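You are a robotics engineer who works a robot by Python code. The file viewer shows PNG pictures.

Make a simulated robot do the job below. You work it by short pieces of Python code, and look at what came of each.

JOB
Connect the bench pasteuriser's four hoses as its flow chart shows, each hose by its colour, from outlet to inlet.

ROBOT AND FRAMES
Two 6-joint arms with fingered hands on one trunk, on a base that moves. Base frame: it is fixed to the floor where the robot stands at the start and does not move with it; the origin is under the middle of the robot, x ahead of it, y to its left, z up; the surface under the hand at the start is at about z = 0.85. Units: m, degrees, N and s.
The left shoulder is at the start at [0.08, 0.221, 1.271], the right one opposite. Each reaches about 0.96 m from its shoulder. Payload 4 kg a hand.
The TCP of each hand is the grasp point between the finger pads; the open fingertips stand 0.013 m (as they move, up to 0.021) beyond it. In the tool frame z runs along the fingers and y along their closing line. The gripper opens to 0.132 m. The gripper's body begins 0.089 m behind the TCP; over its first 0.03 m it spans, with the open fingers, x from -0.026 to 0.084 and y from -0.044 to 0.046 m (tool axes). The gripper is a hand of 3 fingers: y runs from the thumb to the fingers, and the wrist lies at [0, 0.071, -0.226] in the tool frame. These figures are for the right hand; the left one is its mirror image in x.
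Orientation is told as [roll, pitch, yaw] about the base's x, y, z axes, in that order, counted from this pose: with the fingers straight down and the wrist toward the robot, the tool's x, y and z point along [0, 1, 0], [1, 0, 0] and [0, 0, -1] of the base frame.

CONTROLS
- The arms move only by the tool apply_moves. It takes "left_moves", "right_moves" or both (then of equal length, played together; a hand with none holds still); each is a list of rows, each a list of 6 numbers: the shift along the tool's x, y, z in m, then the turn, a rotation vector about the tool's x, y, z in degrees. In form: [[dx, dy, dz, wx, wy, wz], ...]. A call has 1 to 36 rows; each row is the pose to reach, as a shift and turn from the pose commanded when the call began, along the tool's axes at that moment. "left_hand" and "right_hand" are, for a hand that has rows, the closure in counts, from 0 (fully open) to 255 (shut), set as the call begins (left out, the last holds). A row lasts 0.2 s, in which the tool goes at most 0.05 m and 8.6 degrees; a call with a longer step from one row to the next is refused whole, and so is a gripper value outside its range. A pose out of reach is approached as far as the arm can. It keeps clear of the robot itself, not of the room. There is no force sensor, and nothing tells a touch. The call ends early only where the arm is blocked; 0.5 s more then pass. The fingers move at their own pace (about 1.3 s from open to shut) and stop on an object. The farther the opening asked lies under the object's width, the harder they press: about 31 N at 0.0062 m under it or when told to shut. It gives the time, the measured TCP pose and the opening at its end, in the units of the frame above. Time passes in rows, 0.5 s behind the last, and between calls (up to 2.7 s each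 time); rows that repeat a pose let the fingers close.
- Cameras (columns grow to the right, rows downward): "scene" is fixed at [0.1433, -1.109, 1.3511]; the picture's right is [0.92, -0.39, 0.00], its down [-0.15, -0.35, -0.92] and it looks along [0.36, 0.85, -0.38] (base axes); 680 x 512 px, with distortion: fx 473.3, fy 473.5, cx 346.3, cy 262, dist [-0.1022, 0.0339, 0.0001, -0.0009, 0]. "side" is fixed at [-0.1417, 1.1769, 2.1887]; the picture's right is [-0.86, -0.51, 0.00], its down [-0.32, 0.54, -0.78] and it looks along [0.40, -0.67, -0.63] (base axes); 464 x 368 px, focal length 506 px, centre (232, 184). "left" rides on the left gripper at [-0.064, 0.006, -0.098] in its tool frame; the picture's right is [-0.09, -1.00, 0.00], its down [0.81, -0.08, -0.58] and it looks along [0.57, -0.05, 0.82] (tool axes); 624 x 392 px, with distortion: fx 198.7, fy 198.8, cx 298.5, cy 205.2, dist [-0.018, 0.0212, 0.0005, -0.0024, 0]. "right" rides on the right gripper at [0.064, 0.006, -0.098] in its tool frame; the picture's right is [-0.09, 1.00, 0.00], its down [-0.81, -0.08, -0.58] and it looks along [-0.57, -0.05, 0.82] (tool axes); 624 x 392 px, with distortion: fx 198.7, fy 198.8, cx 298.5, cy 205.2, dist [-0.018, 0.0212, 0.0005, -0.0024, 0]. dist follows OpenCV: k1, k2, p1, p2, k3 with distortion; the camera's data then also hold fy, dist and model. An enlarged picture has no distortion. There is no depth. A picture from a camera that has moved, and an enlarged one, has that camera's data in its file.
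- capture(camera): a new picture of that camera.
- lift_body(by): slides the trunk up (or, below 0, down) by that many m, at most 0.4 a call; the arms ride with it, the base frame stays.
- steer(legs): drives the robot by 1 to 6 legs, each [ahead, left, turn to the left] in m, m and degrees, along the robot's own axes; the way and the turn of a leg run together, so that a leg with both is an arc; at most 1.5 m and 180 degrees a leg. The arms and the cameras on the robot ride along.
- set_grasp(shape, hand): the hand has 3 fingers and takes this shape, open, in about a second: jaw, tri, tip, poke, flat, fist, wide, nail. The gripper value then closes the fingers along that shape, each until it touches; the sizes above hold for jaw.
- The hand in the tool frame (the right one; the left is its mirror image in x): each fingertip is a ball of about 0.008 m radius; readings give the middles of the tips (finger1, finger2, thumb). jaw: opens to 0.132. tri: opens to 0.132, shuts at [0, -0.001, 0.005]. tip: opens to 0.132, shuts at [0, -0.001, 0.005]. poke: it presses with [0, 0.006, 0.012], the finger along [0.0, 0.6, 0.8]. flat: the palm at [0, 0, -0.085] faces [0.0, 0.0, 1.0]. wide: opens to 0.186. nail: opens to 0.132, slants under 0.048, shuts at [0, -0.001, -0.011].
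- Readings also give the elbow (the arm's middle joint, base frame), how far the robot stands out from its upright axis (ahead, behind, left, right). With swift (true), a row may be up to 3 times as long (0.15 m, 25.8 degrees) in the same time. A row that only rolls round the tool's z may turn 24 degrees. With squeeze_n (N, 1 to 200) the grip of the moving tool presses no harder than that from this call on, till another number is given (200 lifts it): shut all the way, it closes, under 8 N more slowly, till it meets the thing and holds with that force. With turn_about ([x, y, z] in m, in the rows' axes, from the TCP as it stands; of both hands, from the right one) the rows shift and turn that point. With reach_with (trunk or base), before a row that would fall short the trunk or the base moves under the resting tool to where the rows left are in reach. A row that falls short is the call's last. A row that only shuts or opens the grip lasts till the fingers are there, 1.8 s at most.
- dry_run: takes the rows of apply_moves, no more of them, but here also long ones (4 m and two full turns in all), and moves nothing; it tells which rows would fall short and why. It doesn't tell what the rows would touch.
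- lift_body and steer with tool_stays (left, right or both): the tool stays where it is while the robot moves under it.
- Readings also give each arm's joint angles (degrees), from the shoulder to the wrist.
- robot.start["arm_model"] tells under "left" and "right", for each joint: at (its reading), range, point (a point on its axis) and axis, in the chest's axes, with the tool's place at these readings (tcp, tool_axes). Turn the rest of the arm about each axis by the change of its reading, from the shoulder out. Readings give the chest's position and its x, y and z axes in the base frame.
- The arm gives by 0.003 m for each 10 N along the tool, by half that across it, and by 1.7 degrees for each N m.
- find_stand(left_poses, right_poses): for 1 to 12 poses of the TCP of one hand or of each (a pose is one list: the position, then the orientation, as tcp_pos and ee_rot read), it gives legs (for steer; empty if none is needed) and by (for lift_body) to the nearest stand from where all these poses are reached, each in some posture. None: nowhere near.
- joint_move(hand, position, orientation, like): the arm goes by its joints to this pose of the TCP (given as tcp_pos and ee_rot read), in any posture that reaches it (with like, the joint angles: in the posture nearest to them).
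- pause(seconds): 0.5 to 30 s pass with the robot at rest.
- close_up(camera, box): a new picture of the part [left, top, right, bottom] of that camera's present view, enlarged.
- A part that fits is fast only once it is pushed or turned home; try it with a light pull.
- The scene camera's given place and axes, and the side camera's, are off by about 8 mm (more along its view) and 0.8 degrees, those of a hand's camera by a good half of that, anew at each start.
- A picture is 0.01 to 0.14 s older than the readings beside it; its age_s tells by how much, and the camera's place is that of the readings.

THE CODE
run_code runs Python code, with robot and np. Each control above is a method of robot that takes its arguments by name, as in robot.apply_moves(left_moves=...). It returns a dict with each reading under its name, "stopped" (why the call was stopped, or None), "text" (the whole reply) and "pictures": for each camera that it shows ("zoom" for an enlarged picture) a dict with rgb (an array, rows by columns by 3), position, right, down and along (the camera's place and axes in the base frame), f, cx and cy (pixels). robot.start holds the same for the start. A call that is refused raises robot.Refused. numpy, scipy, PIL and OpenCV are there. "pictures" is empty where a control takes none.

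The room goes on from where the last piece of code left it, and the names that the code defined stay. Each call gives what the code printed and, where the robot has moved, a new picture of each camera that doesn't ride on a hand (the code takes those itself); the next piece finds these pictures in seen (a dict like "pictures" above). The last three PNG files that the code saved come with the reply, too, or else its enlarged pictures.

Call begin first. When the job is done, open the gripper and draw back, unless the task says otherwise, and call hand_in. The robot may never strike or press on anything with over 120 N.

Request:
begin()

```text
The code runs in /workdir/runs/start0.
t: 0.0
left_tcp_pos: [0.6934, 0.4451, 0.9642]
left_ee_rot: [28.1, -52.3, -13.9]
left_opening: 0.132
left_shape: jaw
left_fingertips: [[-0.012, 0.074, 0.0052], [0.0115, 0.0739, 0.0054], [-0.0003, -0.0751, 0.0042]]
left_joint angles: [17.3, 27.7, 0.0, 101.6, -14.5, -110.2, -18.1]
left_elbow: [0.2796, 0.2836, 0.9594]
right_tcp_pos: [0.2668, -0.2103, 1.3167]
right_ee_rot: [0.1, 0.0, 0.0]
right_opening: 0.1321
right_shape: jaw
right_fingertips: [[0.0122, 0.0737, 0.0048], [-0.0119, 0.0738, 0.0044], [0.0, -0.0754, 0.0027]]
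right_joint angles: [-2.3, 76.5, 0.0, 130.1, -1.6, 113.5, 1.1]
right_elbow: [0.4545, -0.2049, 1.2199]
trunk travel left (down, up): [-0.524, 0.316]
robot x, y, heading: [-0.0012, 0.0015, -0.3]
stands out: [0.755, 0.29, 0.469, 0.295]
chest position: [0.0043, 0.001, 1.2717]
chest axes: [[1.0, 0.0, -0.003], [0.0, 1.0, -0.0005], [0.003, 0.0005, 1.0]]
at 0 s; pictures: scene, side
```

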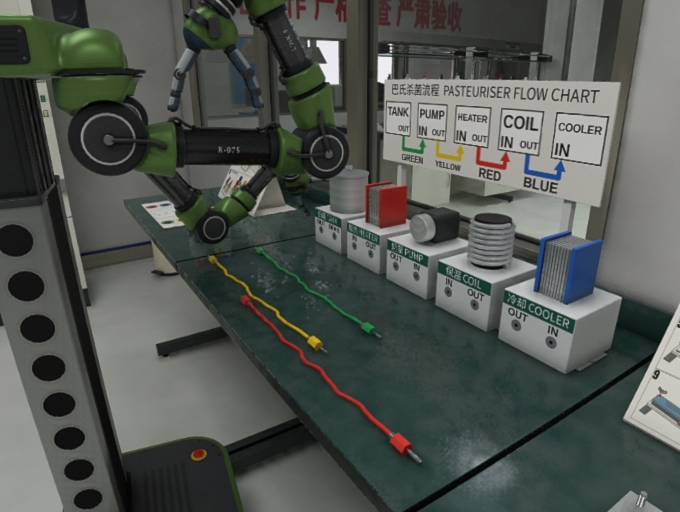

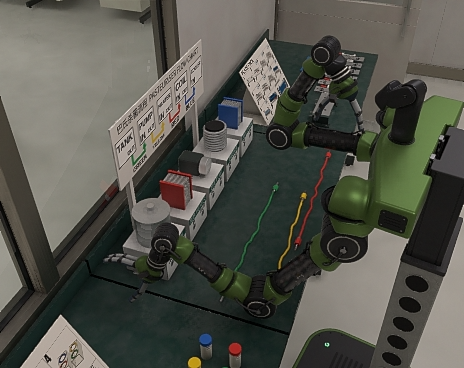

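```python
import numpy as np, cv2
from PIL import Image
print(robot.start.keys())
print(robot.start['arm_model'])
def save(p,name):
    Image.fromarray(p['rgb']).save(name)
for c in ['left','right']:
    r=robot.capture(camera=c)
    p=r['pictures'][c]
    print({k:v for k,v in p.items() if k!='rgb'})
    Image.fromarray(p['rgb']).resize((1248,784),Image.LANCZOS).save(c+'.png')
r=robot.close_up(camera='scene',box=[300,60,640,380])
p=r['pictures']['zoom'];print({k:v for k,v in p.items() if k!='rgb'}, p['rgb'].shape)
save(p,'z.png')
```

```text
dict_keys(['stopped', 'text', 't', 'left_tcp_pos', 'left_ee_rot', 'left_opening', 'left_shape', 'left_fingertips', 'left_joint angles', 'left_elbow', 'right_tcp_pos', 'right_ee_rot', 'right_opening', 'right_shape', 'right_fingertips', 'right_joint angles', 'right_elbow', 'trunk travel left (down, up)', 'robot x, y, heading', 'stands out', 'chest position', 'chest axes', 'pictures', 'arm_model'])
{'left': {'at': [17.34, 27.69, 0.0, 101.64, -14.48, -110.16, -18.06], 'range': [[-107.0, 107.0], [-66.0, 124.0], [0.0, 0.0], [2.0, 147.0], [-164.0, 164.0], [-115.0, 115.0], [-172.0, 172.0]], 'point': [[0.0758, 0.2202, 0.1041], [0.0761, 0.2202, 0.0005], [0.1263, 0.2359, -0.099], [0.2755, 0.2823, -0.3133], [0.3791, 0.3147, -0.273], [0.5504, 0.3683, -0.1251], [0.5664, 0.3904, -0.1895]], 'axis': [[-0.003, -0.0005, 1.0], [0.2981, -0.9545, 0.0005], [0.0, 0.0, 0.0], [0.2981, -0.9545, 0.0005], [-0.7365, -0.2303, -0.636], [0.4404, -0.8769, -0.1925], [-0.2281, -0.3167, 0.9207]], 'slides': [False, False, False, False, False, False, False], 'tcp': [0.6876, 0.4439, -0.3021], 'tool_axes': [[-0.1495, 0.9458, 0.2882], [0.5904, -0.1485, 0.7934], [0.7932, 0.2888, -0.5362]]}, 'right': {'at': [-2.31, 76.52, 0.0, 130.14, -1.62, 113.49, 1.13], 'range': [[-107.0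, 107.0], [-66.0, 124.0], [0.0, 0.0], [2.0, 147.0], [-164.0, 164.0], [-115.0, 115.0], [-172.0, 172.0]], 'point': [[0.0758, -0.2215, 0.1039], [0.0761, -0.2214, 0.0003], [0.1855, -0.217, -0.0256], [0.4495, -0.2063, -0.0491], [0.4339, -0.207, 0.0657], [0.329, -0.2113, 0.2732], [0.2843, -0.2113, 0.2193]], 'axis': [[0.003, 0.0005, -1.0], [0.0404, -0.9992, -0.0003], [0.0, 0.0, 0.0], [0.0404, -0.9992, -0.0003], [-0.4511, -0.0185, 0.8923], [0.0151, -0.9998, -0.0131], [-0.6386, 0.0004, -0.7696]], 'slides': [False, False, False, False, False, False, False], 'tcp': [0.2596, -0.2112, 0.0472], 'tool_axes': [[0.0, 1.0, 0.0006], [1.0, 0.0, 0.0055], [0.0055, 0.0006, -1.0]]}}
{'position': array([0.6294, 0.3557, 1.0042]), 'right': array([-0.5801,  0.0574, -0.8125]), 'down': array([-0.6199,  0.616 ,  0.4861]), 'along': array([ 0.5283,  0.7857, -0.3218]), 'f': 198.7, 'cx': 298.5, 'cy': 205.2, 'fy': 198.8, 'dist': array([-0.018 ,  0.0212,  0.0005, -0.0024,  0.    ]), 'model': 'radial', 'age_s': 0.045}
{'position': array([ 0.2739, -0.1461,  1.4145]), 'right': array([ 9.957e-01, -9.280e-02,  7.000e-04]), 'down': array([-0.0763, -0.8144,  0.5753]), 'along': array([-0.0528, -0.5728, -0.8179]), 'f': 198.7, 'cx': 298.5, 'cy': 205.2, 'fy': 198.8, 'dist': array([-0.018 ,  0.0212,  0.0005, -0.0024,  0.    ]), 'model': 'radial', 'age_s': 0.027}
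{'position': array([ 0.1433, -1.109 ,  1.3511]), 'right': array([ 0.9223, -0.3864,  0.    ]), 'down': array([-0.1469, -0.3506, -0.9249]), 'along': array([ 0.3574,  0.8531, -0.3801]), 'f': 722.3, 'cx': 139.1, 'cy': 325.1, 'age_s': 0.075} (513, 680, 3)
at 0 s; pictures: left.png, right.png, z.png
```

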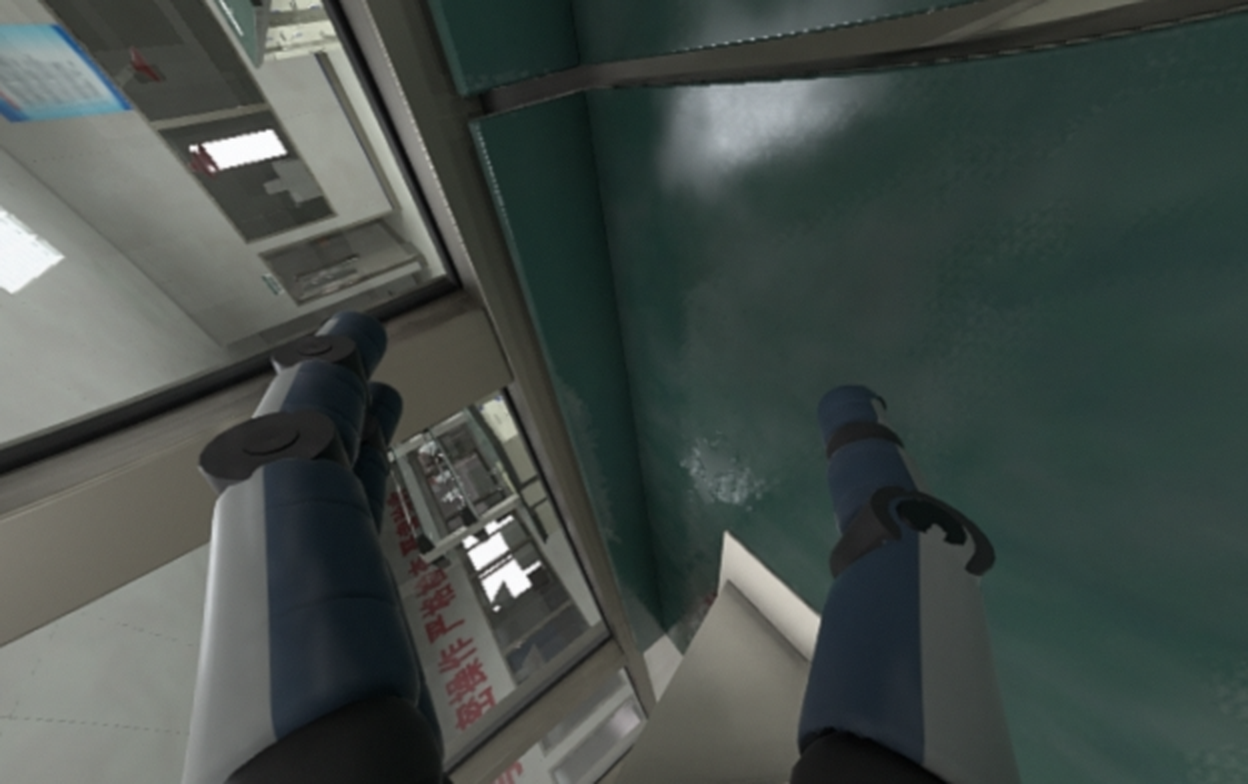

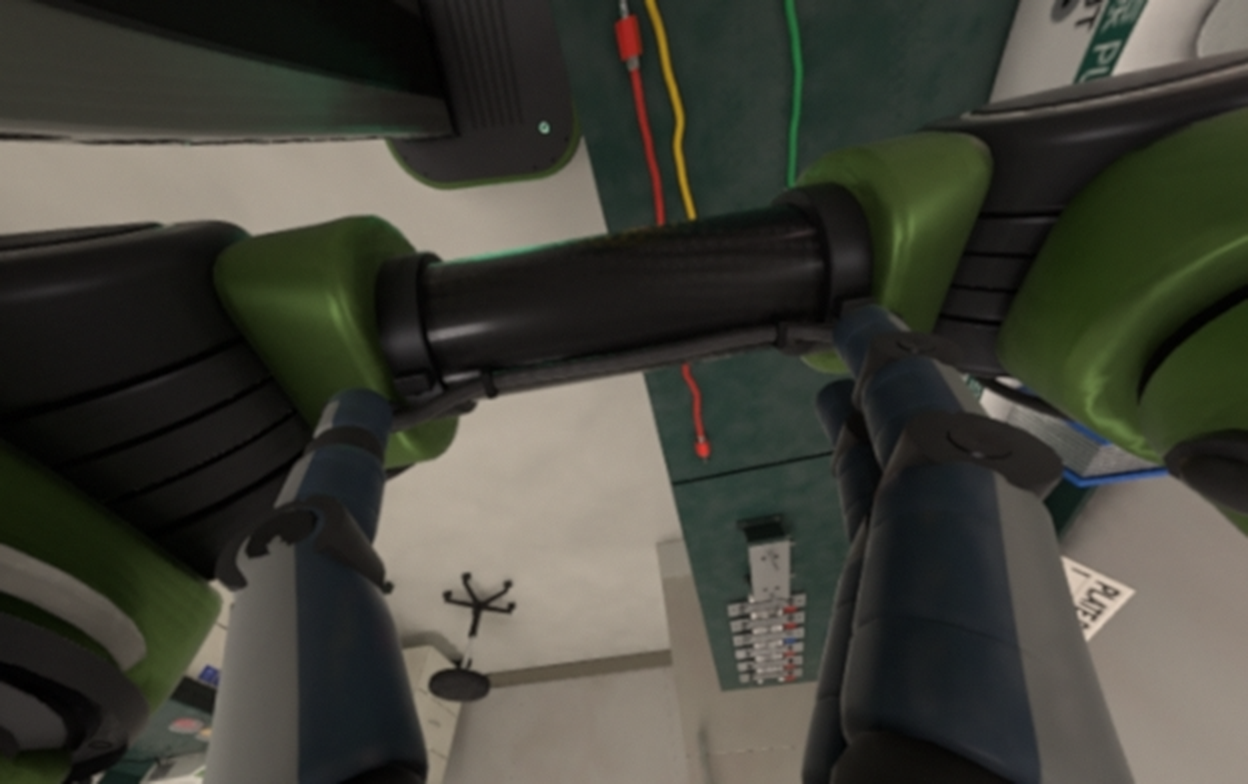

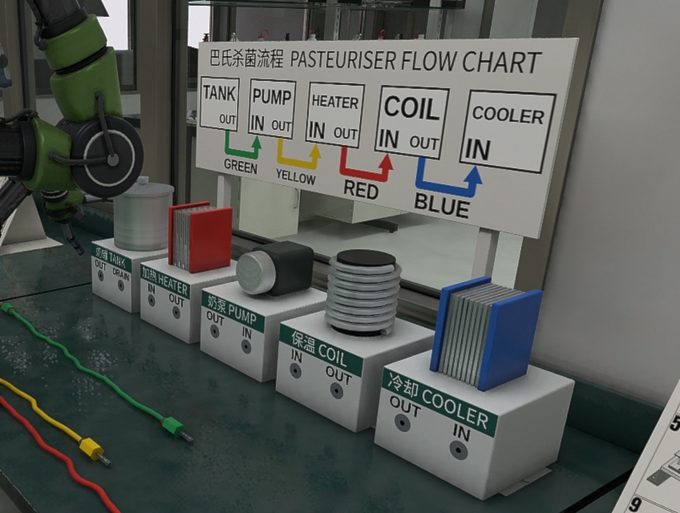

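```python
def zoom(cam,box,name):
    r=robot.close_up(camera=cam,box=box)
    p=r['pictures']['zoom']; save(p,name); return p
z1=zoom('scene',[120,160,400,370],'z1.png')
z2=zoom('side',[100,170,348,368],'z2.png')
z3=zoom('side',[180,30,420,220],'z3.png')
```

```text
at 0 s; pictures: z1.png, z2.png, z3.png
```

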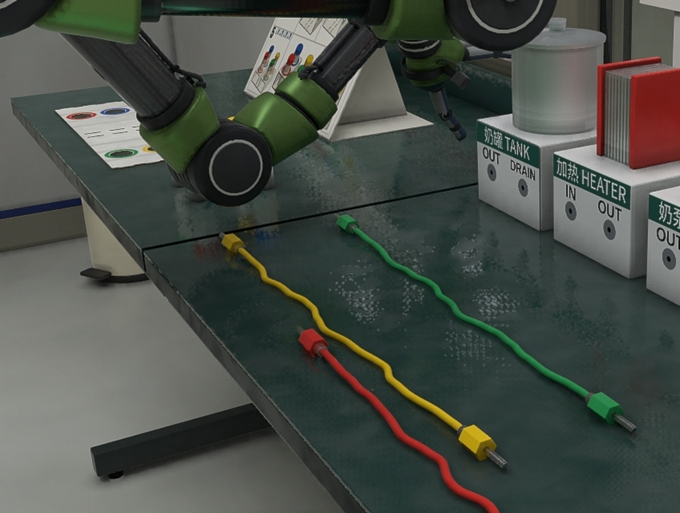

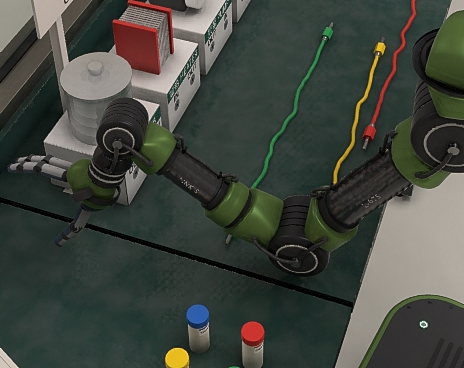

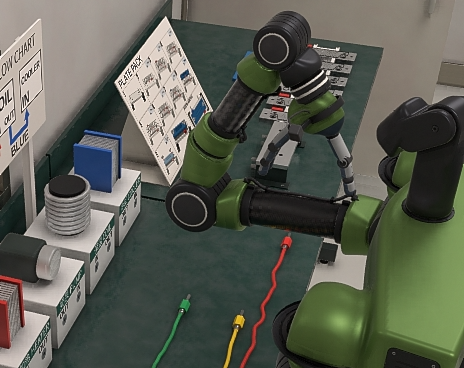

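```python
z1=zoom('scene',[0,230,380,512],'z1.png')
z2=zoom('scene',[380,270,680,512],'z2.png')
z3=zoom('side',[0,180,240,368],'z3.png')
```

```text
at 0 s; pictures: z1.png, z2.png, z3.png
```

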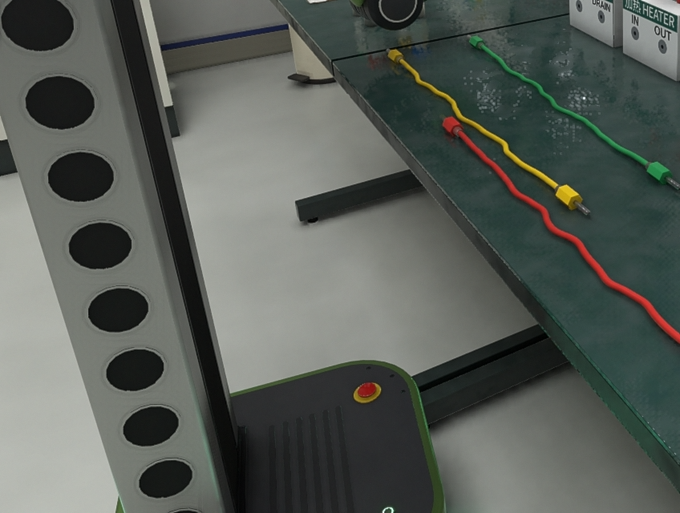

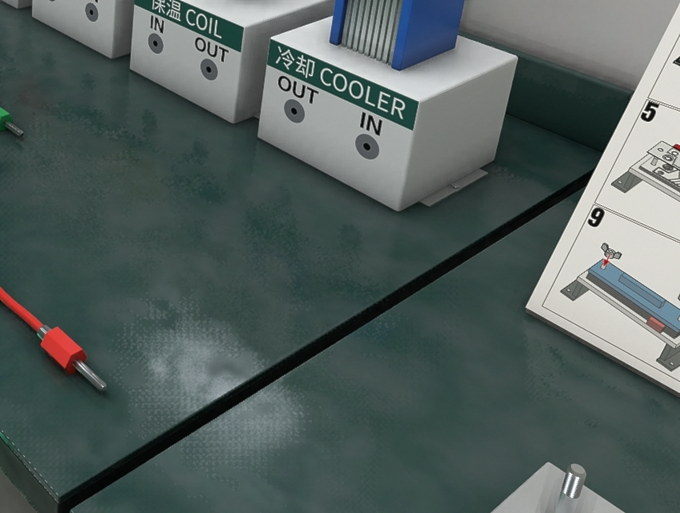

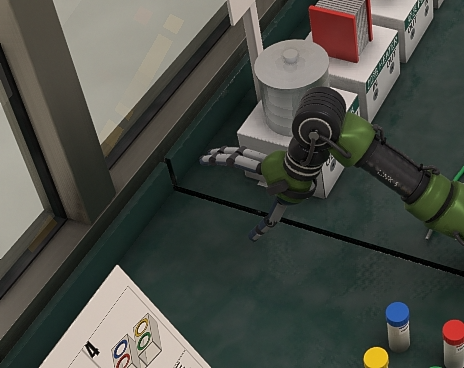

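```python
from scipy.spatial.transform import Rotation as Rot
R0=np.array([[0,1,0],[1,0,0],[0,0,-1.]]).T
def rpy2R(e): return Rot.from_euler('xyz',e,degrees=True).as_matrix()@R0
def R2rpy(R): return Rot.from_matrix(R@R0.T).as_euler('xyz',degrees=True)
def KD(p):
    K=np.array([[p['f'],0,p['cx']],[0,p.get('fy',p['f']),p['cy']],[0,0,1.]])
    return K,np.array(p.get('dist',np.zeros(5)),float)
def camR(p):
    M=np.array([p['right'],p['down'],p['along']],float).T
    u,s,vt=np.linalg.svd(M); return u@vt
def ray(p,uv):
    K,D=KD(p)
    n=cv2.undistortPoints(np.array([[uv]],float),K,D)[0,0]
    d=camR(p)@np.array([n[0],n[1],1]); return np.array(p['position'],float),d/np.linalg.norm(d)
def onplane(p,uv,z=0.85,ax=2):
    o,d=ray(p,uv); return o+d*(z-o[ax])/d[ax]
def proj(p,X):
    K,D=KD(p); X=np.atleast_2d(np.array(X,float))
    Xc=(X-p['position'])@camR(p)
    return cv2.projectPoints(Xc,np.zeros(3),np.zeros(3),K,D)[0][:,0]
def tri(rs):
    A=np.zeros((3,3));b=np.zeros(3)
    for o,d in rs:
        M=np.eye(3)-np.outer(d,d);A+=M;b+=M@o
    X=np.linalg.solve(A,b)
    return X,[float(np.linalg.norm(np.cross(X-o,d))) for o,d in rs]
np.set_printoptions(precision=4,suppress=True,linewidth=160)
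S=robot.start['pictures']['scene']; SD=robot.start['pictures']['side']
for n,uv in dict(gR=(368,328),gL=(260,250),yR=(315,343),yL=(212,259),rL=(246,300),rR=(400,442)).items():
    print(n,onplane(S,uv,0.86))
for n,uv in dict(coolerFR=(566,374),coolerFL=(499,339),coolerBR=(611,354),coilFR=(487,331),coilFL=(436,305),pumpFR=(426,299),pumpFL=(386,278),heatFR=(379,274),heatFL=(347,257),tankFR=(341,254),tankFL=(316,241),edge1=(411,510),edge2=(178,262)).items():
    print(n,onplane(S,uv,0.85))
print(tri([ray(S,(368,328)),ray(SD,(275,187))]))
print(tri([ray(S,(315,343)),ray(SD,(303,196))]))
print(tri([ray(S,(400,442)),ray(SD,(329,155))]))
print(tri([ray(S,(246,300)),ray(SD,(297,241))]))
```

```text
gR [ 0.509  -0.3508  0.86  ]
gL [0.4084 0.1754 0.86  ]
yR [ 0.3903 -0.363   0.86  ]
yL [0.2676 0.1585 0.86  ]
rL [ 0.3044 -0.1293  0.86  ]
rR [ 0.4145 -0.6607  0.86  ]
coolerFR [ 0.7745 -0.6259  0.85  ]
coolerFL [ 0.7407 -0.4797  0.85  ]
coolerBR [ 0.9066 -0.6147  0.85  ]
coilFR [ 0.7383 -0.4442  0.85  ]
coilFL [ 0.7039 -0.3026  0.85  ]
pumpFR [ 0.6988 -0.2674  0.85  ]
pumpFL [ 0.6669 -0.1239  0.85  ]
heatFR [ 0.6616 -0.094   0.85  ]
heatFL [0.6308 0.0495 0.85  ]
tankFR [0.6239 0.0779 0.85  ]
tankFL [0.5938 0.2113 0.85  ]
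edge1 [ 0.3761 -0.7614  0.85  ]
edge2 [0.177  0.1989 0.85  ]
(array([ 0.5272, -0.3302,  0.8511]), [0.009361359206744654, 0.009361359206744737])
(array([ 0.4047, -0.3411,  0.8486]), [0.007762110992266556, 0.007762110992266273])
(array([ 0.4215, -0.6565,  0.8573]), [0.004883981839879124, 0.004883981839879309])
(array([ 0.3177, -0.0955,  0.8457]), [0.008153681687614756, 0.008153681687614933])
at 0 s; pictures: none, as the robot has not moved
```

```python
from scipy.optimize import least_squares
AM=robot.start['arm_model']
IDX=[0,1,3,4,5,6]
def fk(hand,q,chest=None,pts=False):
    m=AM[hand]; R=np.eye(3); t=np.zeros(3); P=[]
    for i in range(7):
        a=np.array(m['axis'][i]); p=np.array(m['point'][i])
        P.append(R@p+t)
        if i==2: continue
        Ri=Rot.from_rotvec(a/np.linalg.norm(a)*np.radians(q[i]-m['at'][i])).as_matrix()
        t=t+R@(p-Ri@p); R=R@Ri
    T=np.array(m['tool_axes']).T; u,s,vt=np.linalg.svd(T); T=u@vt
    pos=R@np.array(m['tcp'])+t; Rt=R@T
    cp,cR=chest if chest is not None else CH()
    if pts: return cR@pos+cp, cR@Rt, [cR@p+cp for p in P]
    return cR@pos+cp, cR@Rt
ST=dict(robot.start)
def upd(r):
    for k,v in r.items():
        if k not in('pictures',): ST[k]=v
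    return r
def CH(): return np.array(ST['chest position'],float), np.array(ST['chest axes'],float).T
def pose(h): return np.array(ST[h+'_tcp_pos'],float), rpy2R(ST[h+'_ee_rot'])
def Q(h): return np.array(ST[h+'_joint angles'],float)
def ik(hand,pos,R,q0,chest=None):
    rg=np.array(AM[hand]['range'])[IDX]
    def f(x):
        q=np.zeros(7);q[IDX]=x
        p,Rr=fk(hand,q,chest)
        return np.r_[(p-pos),0.2*Rot.from_matrix(Rr@R.T).as_rotvec()]
    x0=np.clip(np.array(q0,float)[IDX],rg[:,0]+.01,rg[:,1]-.01)
    s=least_squares(f,x0,bounds=(rg[:,0],rg[:,1]),x_scale=50,max_nfev=60)
    q=np.zeros(7);q[IDX]=s.x
    return q,float(np.linalg.norm(s.fun))
def iks(hand,pos,R,chest=None):
    out=[]
    for j5 in(-120,-40,40,120):
      for j6 in(-60,60):
        for j7 in(-110,0,110):
            q,e=ik(hand,np.array(pos,float),R,[0,30,0,70,j5,j6,j7],chest)
            if e<1e-3 and not any(np.abs(q-o).max()<3 for o in out): out.append(q)
    return out
def chest_at(x=0,y=0,yaw=0,z=1.2717):
    R=Rot.from_euler('z',yaw,degrees=True).as_matrix()
    return np.array([x,y,z])+R@np.array([0.005,0,0]),R
import time
t0=time.time()
for h in['left','right']:
    print(fk(h,Q(h))[0],pose(h)[0])
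ch=chest_at(z=1.55)
for yaw in (0,45,90,135,180,-135,-90,-45):
    print('R',yaw,[np.round(q) for q in iks('right',[0.45,-0.3,0.87],rpy2R([0,0,yaw]),ch)])
print(time.time()-t0)
```

```text
[0.6911 0.4443 0.967 ] [0.6934 0.4451 0.9642]
[ 0.2642 -0.2102  1.3183] [ 0.2668 -0.2103  1.3167]
R 0 []
R 45 [array([   4.,    7.,    0.,   74.,  -31., -108.,  -52.]), array([  4.,   7.,   0.,  74., 149., 108., 128.])]
R 90 [array([  1.,  -1.,   0.,  84., -40., -84., -86.]), array([  1.,  -1.,   0.,  84., 140.,  84.,  94.])]
R 135 [array([   5.,   -8.,    0.,   91.,  -30.,  -54., -129.]), array([  5.,  -8.,   0.,  91., 150.,  54.,  51.])]
R 180 [array([ 15., -10.,   0.,  93.,  13., -45., 159.])]
R -135 [array([  22.,   -5.,    0.,   88., -141.,   70.,  -76.]), array([ 22.,  -5.,   0.,  88.,  39., -70., 104.])]
R -90 [array([  22.,    4.,    0.,   78., -143.,   98., -112.]), array([ 22.,   4.,   0.,  78.,  37., -98.,  68.])]
R -45 []
6.480012893676758
at 0 s; pictures: none, as the robot has not moved
```

```python
r=upd(robot.lift_body(by=0.26)); print(r['text'])
```

```text
t: 3.7
left_tcp_pos: [0.6942, 0.4448, 1.2232]
left_ee_rot: [27.9, -52.1, -13.8]
left_opening: 0.132
left_shape: jaw
left_fingertips: [[-0.012, 0.074, 0.0052], [0.0115, 0.0739, 0.0054], [-0.0003, -0.0751, 0.0042]]
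left_joint angles: [17.4, 27.6, 0.0, 101.6, -14.5, -110.2, -18.1]
left_elbow: [0.2777, 0.2824, 1.2189]
right_tcp_pos: [0.2687, -0.21, 1.576]
right_ee_rot: [0.0, 0.1, 0.0]
right_opening: 0.1321
right_shape: jaw
right_fingertips: [[0.0122, 0.0737, 0.0048], [-0.0119, 0.0738, 0.0044], [0.0, -0.0754, 0.0027]]
right_joint angles: [-2.3, 76.4, 0.0, 130.2, -1.6, 113.5, 1.2]
right_elbow: [0.4532, -0.2058, 1.4793]
trunk travel left (down, up): [-0.784, 0.056]
robot x, y, heading: [-0.0012, 0.0015, -0.3]
stands out: [0.756, 0.29, 0.469, 0.295]
chest position: [0.0046, 0.0012, 1.5323]
chest axes: [[1.0, 0.0, -0.003], [0.0, 1.0, -0.0005], [0.003, 0.0005, 1.0]]
at 4 s; pictures: scene, side
```

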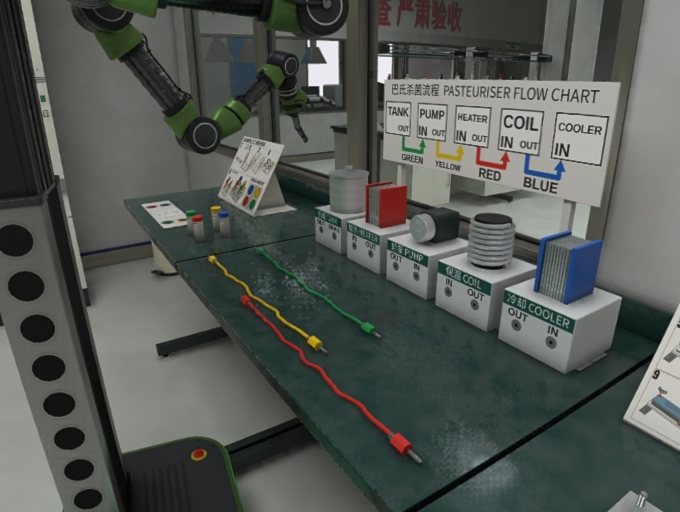

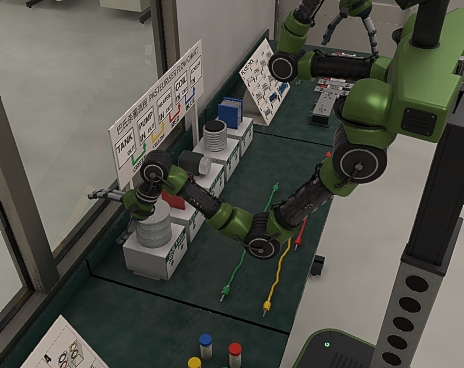

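```python
for h,p,e in [('left',[0.45,0.25,1.2],[0,0,-78]),('right',[0.5,-0.35,1.2],[0,0,102]),('left',[0.45,0.25,1.1],[0,0,-78]),('right',[0.5,-0.35,1.1],[0,0,102])]:
    print(h,p,[np.round(q) for q in iks(h,p,rpy2R(e))])
print(Q('left'),Q('right'))
z=zoom('side',[60,150,300,340],'z1.png')
z=zoom('scene',[110,130,330,295],'z2.png')
```

```text
left [0.45, 0.25, 1.2] []
right [0.5, -0.35, 1.2] []
left [0.45, 0.25, 1.1] []
right [0.5, -0.35, 1.1] [array([   9.,   10.,    0.,  113.,  -38., -103., -126.]), array([  9.,  10.,   0., 113., 142., 103.,  54.])]
[  17.4   27.6    0.   101.6  -14.5 -110.2  -18.1] [ -2.3  76.4   0.  130.2  -1.6 113.5   1.2]
at 4 s; pictures: z1.png, z2.png
```

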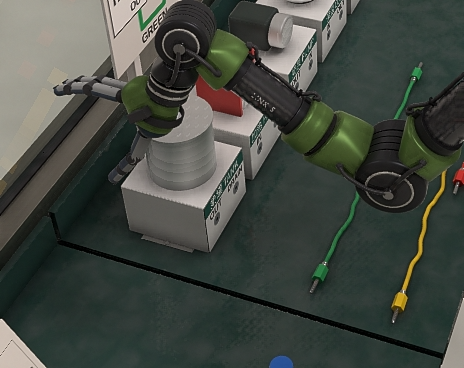

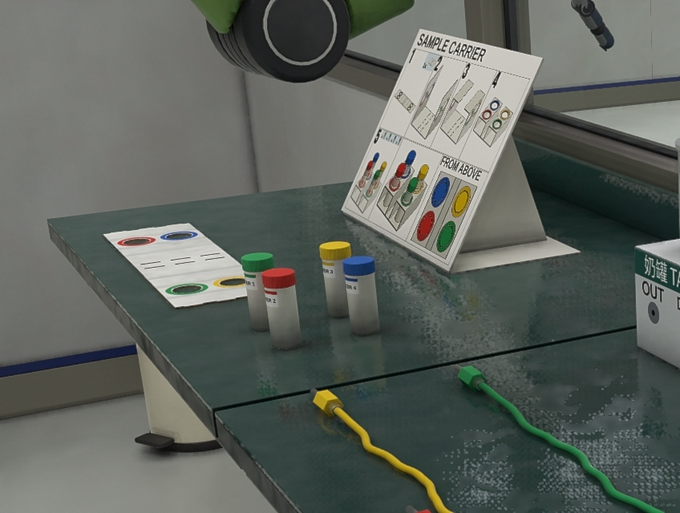

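```python
CMD={}
def sync(h): CMD[h]=pose(h)
sync('left');sync('right')
def interp(p0,Ra,p1,Rb,step=0.04,ang=7.5,n=None):
    rv=Rot.from_matrix(Ra.T@Rb).as_rotvec()
    if n is None: n=int(max(1,np.ceil(np.linalg.norm(p1-p0)/step),np.ceil(np.degrees(np.linalg.norm(rv))/ang)))
    return [(p0+(p1-p0)*k/n,Ra@Rot.from_rotvec(rv*k/n).as_matrix()) for k in range(1,n+1)]
def path(h,wps,step=0.04,ang=7.5):
    p,R=CMD[h]; out=[]
    for w in wps:
        p1=np.array(w[0],float) if w[0] is not None else p; R1=w[1] if w[1] is not None else R
        out+=interp(p,R,p1,R1,step,ang); p,R=p1,R1
    return out
def rows(h,P):
    p,R=CMD[h]
    return [[float(v) for v in np.r_[R.T@(a-p),np.degrees(Rot.from_matrix(R.T@b).as_rotvec())]] for a,b in P]
def sim(h,P,q=None,chest=None,verbose=False):
    q=Q(h) if q is None else q; worst=0; qs=[]; jump=0
    for a,b in P:
        q1,e=ik(h,a,b,q,chest); jump=max(jump,np.abs(q1-q).max()); q=q1; worst=max(worst,e); qs.append(q)
        if verbose: print(np.round(q),round(e,4))
    return worst,jump,np.array(qs)
def run(h,P,grip=None,quiet=False,**kw):
    r=None
    for i in range(0,len(P),36):
        c=P[i:i+36]
        a={h+'_moves':rows(h,c)}
        if grip is not None: a[h+'_hand']=int(grip)
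        r=upd(robot.apply_moves(**a,**kw))
        if r['stopped']:
            print('STOPPED',r['stopped']); sync(h); break
        CMD[h]=c[-1]
    if not quiet: rep(h)
    return r
def rep(h):
    p,R=pose(h); cp,cR=CMD[h]
    print(h,'t',ST['t'],'pos',p,'rot',ST[h+'_ee_rot'],'open',ST[h+'_opening'],'err mm',np.round((p-cp)*1000,1),'deg',np.round(np.degrees(Rot.from_matrix(R@cR.T).as_rotvec()),1),'q',Q(h),'chest z',ST['chest position'][2])
def go(h,wps,step=0.04,ang=7.5,grip=None,check=True,**kw):
    P=path(h,wps,step,ang)
    if check:
        w,j,qs=sim(h,P)
        if w>0.004 or j>40:
            print('NOT RUN: ik',w,j); print(np.round(qs)); return None
    return run(h,P,grip,**kw)
def cap(c,name=None,scale=2):
    p=robot.capture(camera=c)['pictures'][c]
    if name:
        im=Image.fromarray(p['rgb']); im.resize((im.width*scale,im.height*scale),Image.LANCZOS).save(name)
    return p
TH=12.2
def axR(axis,deg): 
    a=np.array(axis,float); return Rot.from_rotvec(a/np.linalg.norm(a)*np.radians(deg)).as_matrix()
def HR(h,head,tilt=0):
    # hand whose camera looks along heading 'head', fingers tilted forward by 'tilt'
    B=rpy2R([0,0,90 if h=='right' else -90])
    return axR([0,0,1],head)@axR([0,1,0],-tilt)@B
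for h,p in [('left',[0.52,0.33,1.2]),('right',[0.55,-0.35,1.2])]:
  for tl in (15,30):
    print(h,tl,R2rpy(HR(h,TH,tl)),[np.round(q) for q in iks(h,p,HR(h,TH,tl))])
P=path('left',[([0.52,0.33,1.2],HR('left',TH,25))])
print(sim('left',P,verbose=True)[:2])
```

```text
left 15 [ 15.    0.  -77.8] []
left 30 [ 30.    0.  -77.8] [array([   3.,    8.,    0.,  130.,  -47., -108.,  -97.]), array([  3.,   8.,   0., 130., 133., 108.,  83.])]
right 15 [-15.    0.  102.2] [array([  10.,   18.,    0.,  121.,  -32., -106., -125.]), array([ 10.,  18.,   0., 121., 148., 106.,  55.])]
right 30 [-30.    0.  102.2] [array([  14.,    9.,    0.,  129.,  -24.,  -94., -116.]), array([ 14.,   9.,   0., 129., 156.,  94.,  64.])]
[  17.   26.    0.  104.  -17. -112.  -26.] 0.0
[  16.   25.    0.  107.  -21. -113.  -34.] 0.0
[  15.   23.    0.  109.  -24. -114.  -42.] 0.0
[  14.   22.    0.  112.  -27. -115.  -50.] 0.0009
[  13.   20.    0.  115.  -30. -115.  -58.] 0.0022
[  12.   19.    0.  117.  -34. -115.  -65.] 0.0024
[  11.   17.    0.  119.  -37. -115.  -73.] 0.0017
[   9.   16.    0.  122.  -40. -115.  -81.] 0.0002
[   7.   14.    0.  124.  -43. -114.  -88.] 0.0
[   5.   13.    0.  126.  -45. -113.  -95.] 0.0
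[   3.   11.    0.  128.  -48. -112. -101.] 0.0
(0.002419837529556568, np.float64(8.05923629340542))
at 4 s; pictures: none, as the robot has not moved
```

```python
r=go('left',[([0.54,0.33,1.19],HR('left',TH,28))])
L1=cap('left','l.png')
```

```text
left t 7.1 pos [0.5395 0.3283 1.1914] rot [28.3, 0.2, -77.9] open 0.132 err mm [-0.5 -1.7  1.4] deg [ 0.3 -0.3 -0.1] q [   2.5   10.1    0.   126.4  -47.1 -108.3  -97. ] chest z 1.5306
at 7 s; pictures: scene, side, l.png
```

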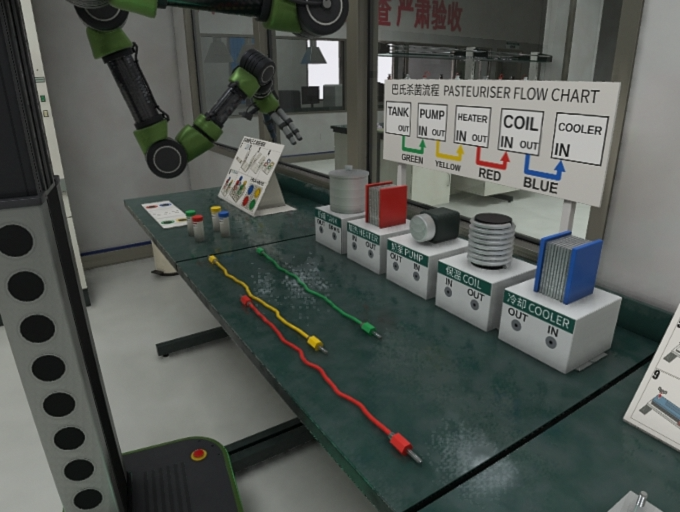

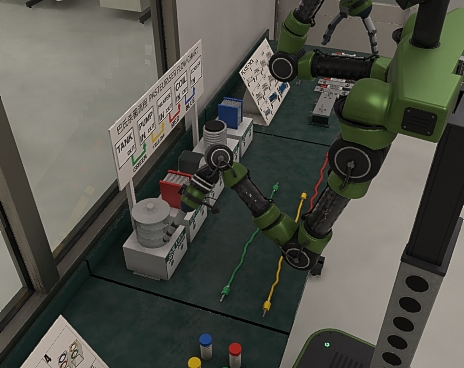

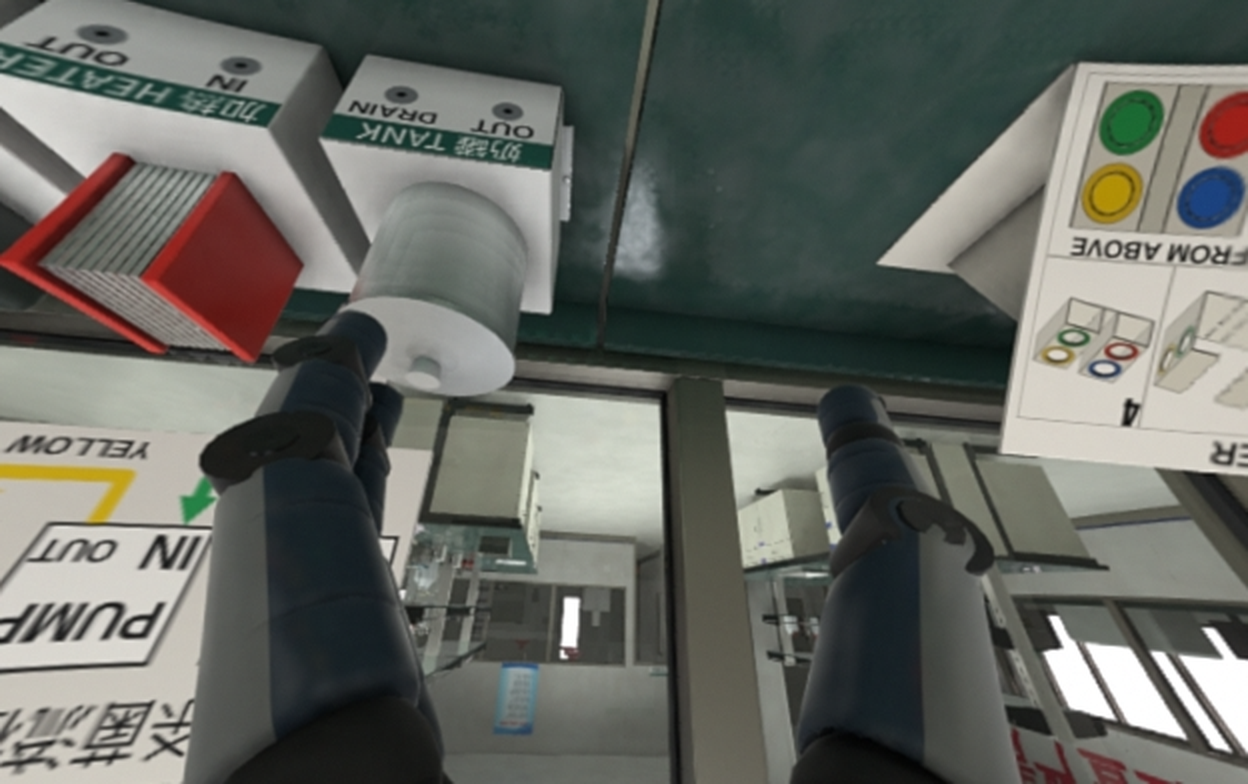

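```python
for n,uv in dict(lipbase=(606,318),lipbase2=(900,335),tankFL=(562,85),tankFR=(366,55),easel=(878,263),easelF=(1076,63)).items():
    print(n,onplane(L1,np.array(uv)/2,0.85))
print(tri([ray(L1,(507/2,111/2)),ray(S,(321,227))]))
print(tri([ray(L1,(434/2,400/2)),ray(S,(384.5,80))]))
for tl in (0,15,30):
  for hd in (-40,-60,-78):
    print(tl,hd,[np.round(q) for q in iks('left',[0.66,0.36,1.13],HR('left',hd,tl))])
```

```text
lipbase [0.8974 0.4358 0.85  ]
lipbase2 [0.7825 0.8779 0.85  ]
tankFL [0.6227 0.3086 0.85  ]
tankFR [0.6533 0.1528 0.85  ]
easel [0.6851 0.7229 0.85  ]
easelF [0.4971 0.6882 0.85  ]
(array([0.6368, 0.2688, 0.8762]), [0.005527790889684031, 0.005527790889684076])
(array([0.7725, 0.2328, 1.2188]), [0.11799402925215983, 0.11799402925216006])
0 -40 [array([   9.,   30.,    0.,   88.,  -25.,  -86., -145.]), array([  9.,  30.,   0.,  88., 155.,  86.,  35.])]
0 -60 [array([  11.,   28.,    0.,   91.,  -12.,  -81., -164.])]
0 -78 []
15 -40 [array([  14.,   25.,    0.,   96.,  -13.,  -80., -141.])]
15 -60 [array([  18.,   26.,    0.,   94.,    3.,  -78., -162.])]
15 -78 [array([  20.,   28.,    0.,   90., -163.,   79.,    0.])]
30 -40 [array([  19.,   19.,    0.,  101.,    0.,  -71., -138.])]
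30 -60 [array([  24.,   23.,    0.,   94.,   19.,  -73., -161.]), array([  24.,   23.,    0.,   94., -161.,   73.,   19.])]
30 -78 [array([  26.,   29.,    0.,   86., -147.,   78.,    1.])]
at 7 s; pictures: none, as the robot has not moved
```

```python
def capr(c,name,scale=2):
    p=robot.capture(camera=c)['pictures'][c]
    im=Image.fromarray(p['rgb'][::-1,::-1]); im.resize((im.width*scale,im.height*scale),Image.LANCZOS).save(name)
    return p
def U(u,v,s=2): return ((624*s-1-u+0.5)/s-0.5,(392*s-1-v+0.5)/s-0.5)
r=go('left',[([0.62,0.42,1.14],HR('left',-25,10))])
L2=capr('left','l2.png')
r=go('left',[([0.74,0.42,1.10],HR('left',-55,10))])
L3=capr('left','l3.png')
```

```text
left t 8.8 pos [0.6191 0.4196 1.1413] rot [10.1, 0.0, -114.7] open 0.132 err mm [-0.9 -0.4  1.3] deg [-0.  -0.1  0.3] q [  17.7   24.2    0.    99.9  -22.5  -88.6 -135.6] chest z 1.5313
left t 10.5 pos [0.7407 0.4183 1.1029] rot [10.3, 0.0, -145.1] open 0.132 err mm [ 0.7 -1.7  2.9] deg [-0.2 -0.2 -0.1] q [  18.3   39.1    0.    67.6   -3.4  -65.6 -159.4] chest z 1.5321
at 10 s; pictures: scene, side, l2.png, l3.png
```

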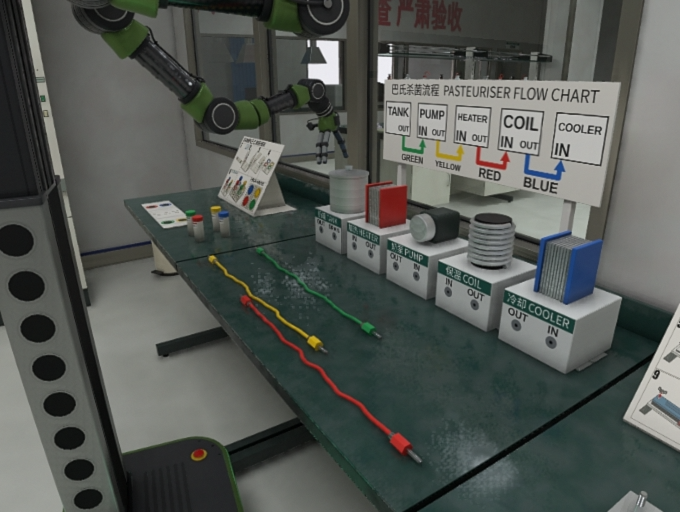

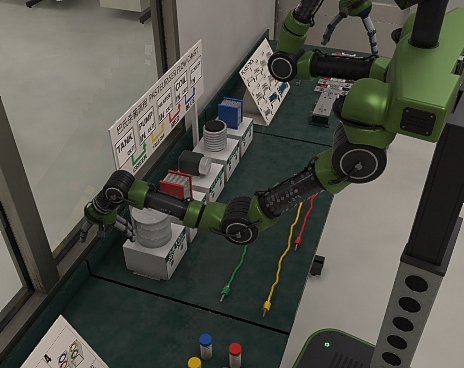

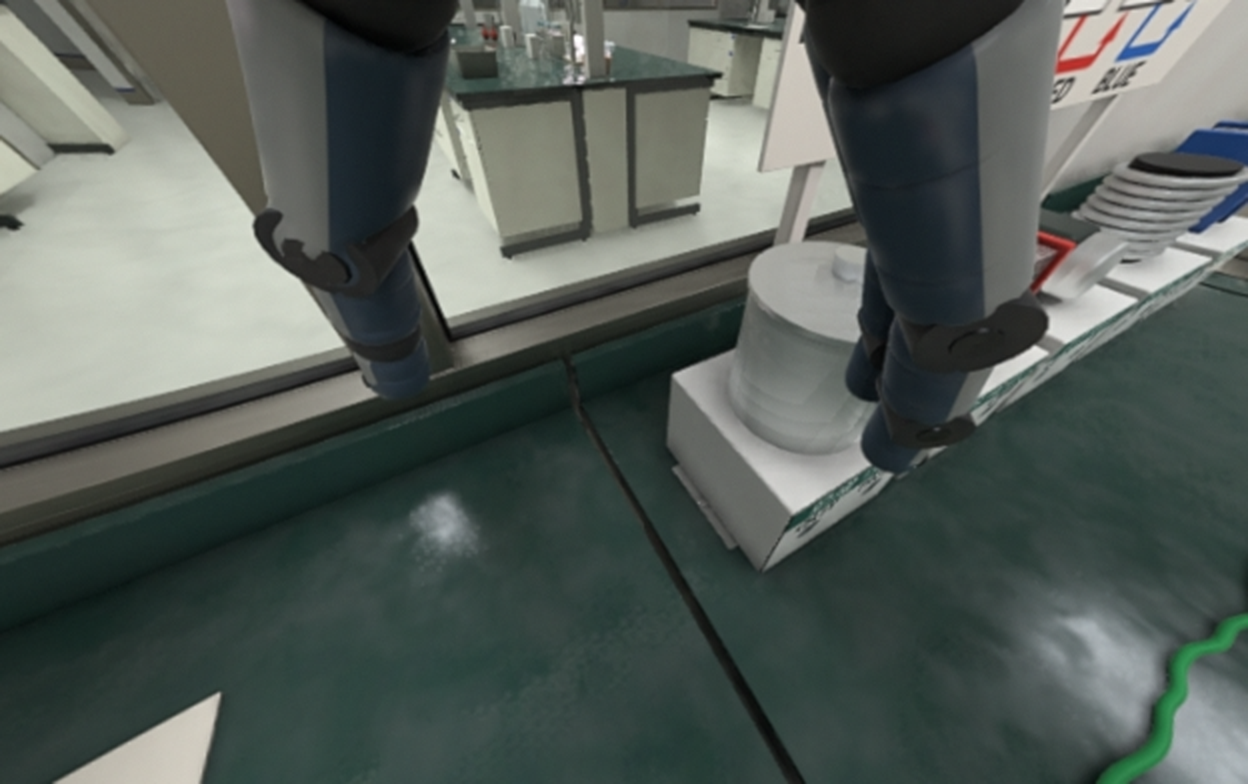

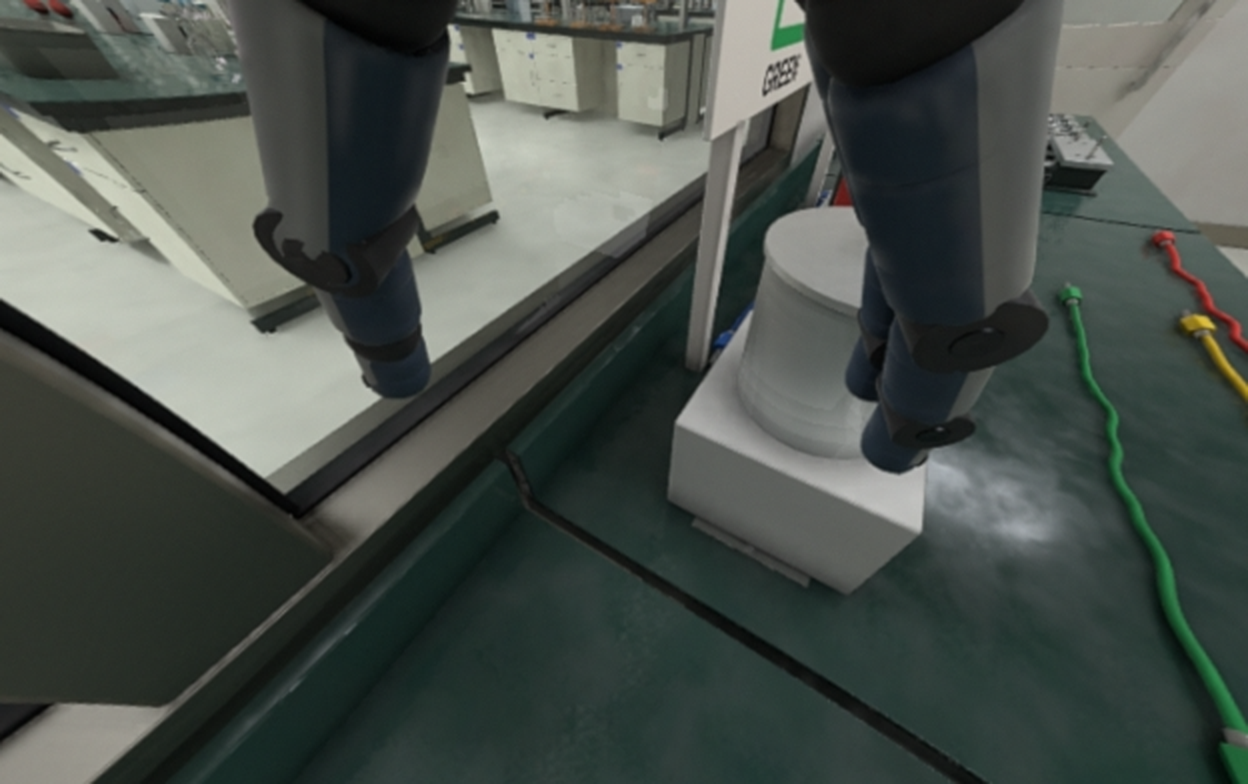

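```python
def zoomr(cam,box,name,s=2):
    # box in the rotated, 2x picture
    a=U(box[2],box[3],s); b=U(box[0],box[1],s)
    r=robot.close_up(camera=cam,box=[int(max(0,a[0])),int(max(0,a[1])),int(min(624,b[0]+1)),int(min(392,b[1]+1))])
    p=r['pictures']['zoom']; Image.fromarray(p['rgb'][::-1,::-1]).save(name); return p
def UZ(p,u,v): return (p['rgb'].shape[1]-1-u,p['rgb'].shape[0]-1-v)
Z=zoomr('left',[600,220,860,420],'z1.png')
for n,a,b in [('tankFL',(763,571),(845,594)),('tankBL',(668,446),(669,496)),('tankTBL',(672,375),(676,421)),('tankTFL',(786,519),(922,532)),('lip',(577,403),(529,503)),('liptop',(569,359),(508,454)),('chartBL',(760,171),(707,140))]:
    print(n,tri([ray(L2,U(*a)),ray(L3,U(*b))]))
print('post',onplane(L3,U(697,371),0.85),'blue',onplane(L3,U(722,342),0.86))
```

```text
tankFL (array([0.6292, 0.2992, 0.8361]), [0.00013631509427125494, 0.00013631509427110703])
tankBL (array([0.7871, 0.3295, 0.8399]), [0.0035925969319150343, 0.003592596931915017])
tankTBL (array([0.7848, 0.3336, 0.9604]), [0.0026485854750767945, 0.002648585475076858])
tankTFL (array([0.6281, 0.3102, 0.9634]), [0.004899437041150269, 0.004899437041150424])
lip (array([0.881 , 0.418 , 0.8429]), [0.0009404477299134345, 0.0009404477299132856])
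liptop (array([0.8862, 0.4173, 0.9151]), [0.0019114745641340349, 0.0019114745641341108])
chartBL (array([0.8403, 0.2444, 1.1145]), [0.0009402556767577823, 0.0009402556767580133])
post [0.8614 0.1795 0.85  ] blue [0.8627 0.1246 0.86  ]
at 10 s; pictures: z1.png
```

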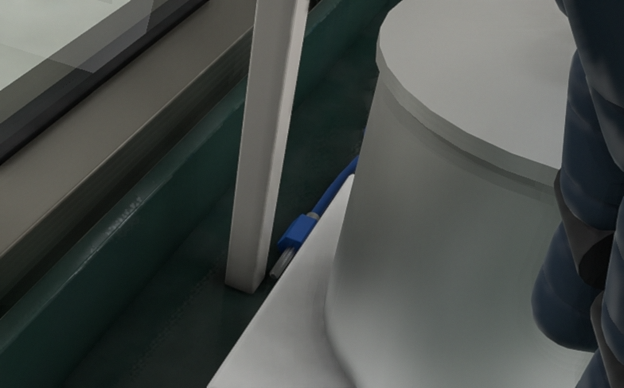

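```python
def setB(th):
    global TH,BR
    TH=th; BR=axR([0,0,1],th)
setB(12.2)
def toB(X): return np.asarray(X)@BR
def fromB(X): return BR@np.array(X,float)
for n,a,b in [('tankFL',(763,571),(845,594)),('tankBL',(668,446),(669,496)),('tankTBL',(672,375),(676,421)),('tankTFL',(786,519),(922,532)),('lip',(577,403),(529,503)),('liptop',(569,359),(508,454)),('chartBL',(760,171),(707,140)),('mull',(454,367),(333,556)),('mullglass',(449,338),(295,517))]:
    X,e=tri([ray(L2,U(*a)),ray(L3,U(*b))]); print(n,toB(X),np.round(e,4))
print('post',toB(onplane(L3,U(697,371),0.84)),'blue',toB(onplane(Z,UZ(Z,296,232),0.85)),'tip',toB(onplane(Z,UZ(Z,274,276),0.85)),'postfoot',toB(onplane(Z,UZ(Z,225,285),0.84)),toB(onplane(Z,UZ(Z,253,294),0.84)),toB(onplane(Z,UZ(Z,265,278),0.84)))
z=zoom('scene',[280,70,380,175],'z1.png')
z=zoom('side',[70,160,190,260],'z2.png')
for hd in (-60,-68,-78):
    print(hd,[np.round(q) for q in iks('left',fromB([0.87,0.25,1.08]),HR('left',hd,5))])
```

```text
tankFL [0.6782 0.1594 0.8361] [0.0001 0.0001]
tankBL [0.839  0.1558 0.8399] [0.0036 0.0036]
tankTBL [0.8375 0.1603 0.9604] [0.0026 0.0026]
tankTFL [0.6794 0.1704 0.9634] [0.0049 0.0049]
lip [0.9494 0.2224 0.8429] [0.0009 0.0009]
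liptop [0.9544 0.2206 0.9151] [0.0019 0.0019]
chartBL [0.873  0.0613 1.1145] [0.0009 0.0009]
mull [0.9894 0.335  0.9293] [0.0022 0.0022]
mullglass [1.0204 0.3298 0.9442] [0.001 0.001]
post [ 0.883  -0.0164  0.84  ] blue [ 0.8747 -0.0763  0.85  ] tip [ 0.8716 -0.0279  0.85  ] postfoot [ 0.8994 -0.0148  0.84  ] [ 0.8801 -0.0159  0.84  ] [ 0.879  -0.0337  0.84  ]
-60 [array([  16.,   56.,    0.,   32.,   -7.,  -48., -162.])]
-68 []
-78 [array([ 18.,  58.,   0.,  28.,  11., -47., 171.])]
at 10 s; pictures: z1.png, z2.png
```

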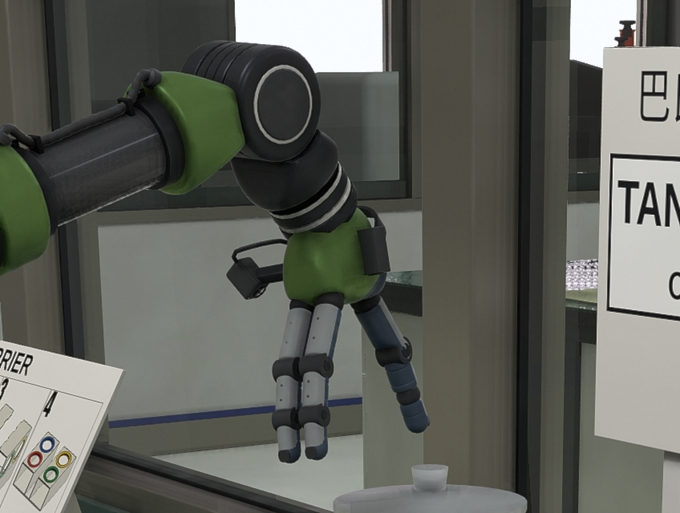

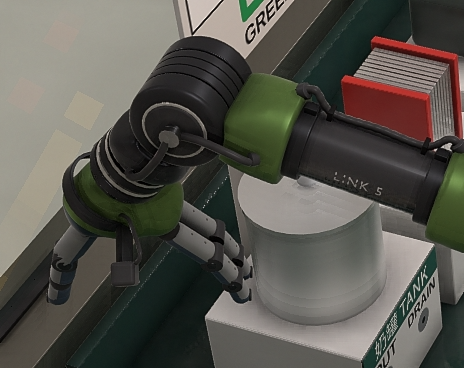

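```python
r=go('left',[(fromB([0.875,0.25,1.07]),HR('left',-62,8))],step=0.02)
L4=capr('left','l4.png')
Z4=zoomr('left',[480,120,880,520],'z1.png')
for n,uv in dict(foot1=(160,356),foot1b=(226,336),foot2=(232,478),foot2b=(312,440),base1=(215,437),base2=(240,490)).items(): print(n,toB(onplane(S,uv,0.0)),toB(onplane(S,uv,0.25)))
```

```text
left t 12.0 pos [0.8017 0.429  1.0711] rot [8.1, 0.0, -152.0] open 0.132 err mm [-0.7 -0.3  1.1] deg [-0.1 -0.  -0. ] q [  17.5   55.5    0.    32.    -0.9  -46.6 -166.2] chest z 1.5321
foot1 [0.2796 1.0888 0.    ] [0.2104 0.6811 0.25  ]
foot1b [0.6384 1.0847 0.    ] [0.5029 0.6778 0.25  ]
foot2 [0.2792 0.139  0.    ] [ 0.2101 -0.0929  0.25  ]
foot2b [0.6181 0.142  0.    ] [ 0.4863 -0.0904  0.25  ]
base1 [0.305  0.3734 0.    ] [0.2311 0.0981 0.25  ]
base2 [0.2813 0.0729 0.    ] [ 0.2118 -0.1468  0.25  ]
at 12 s; pictures: scene, side, l4.png, z1.png
```

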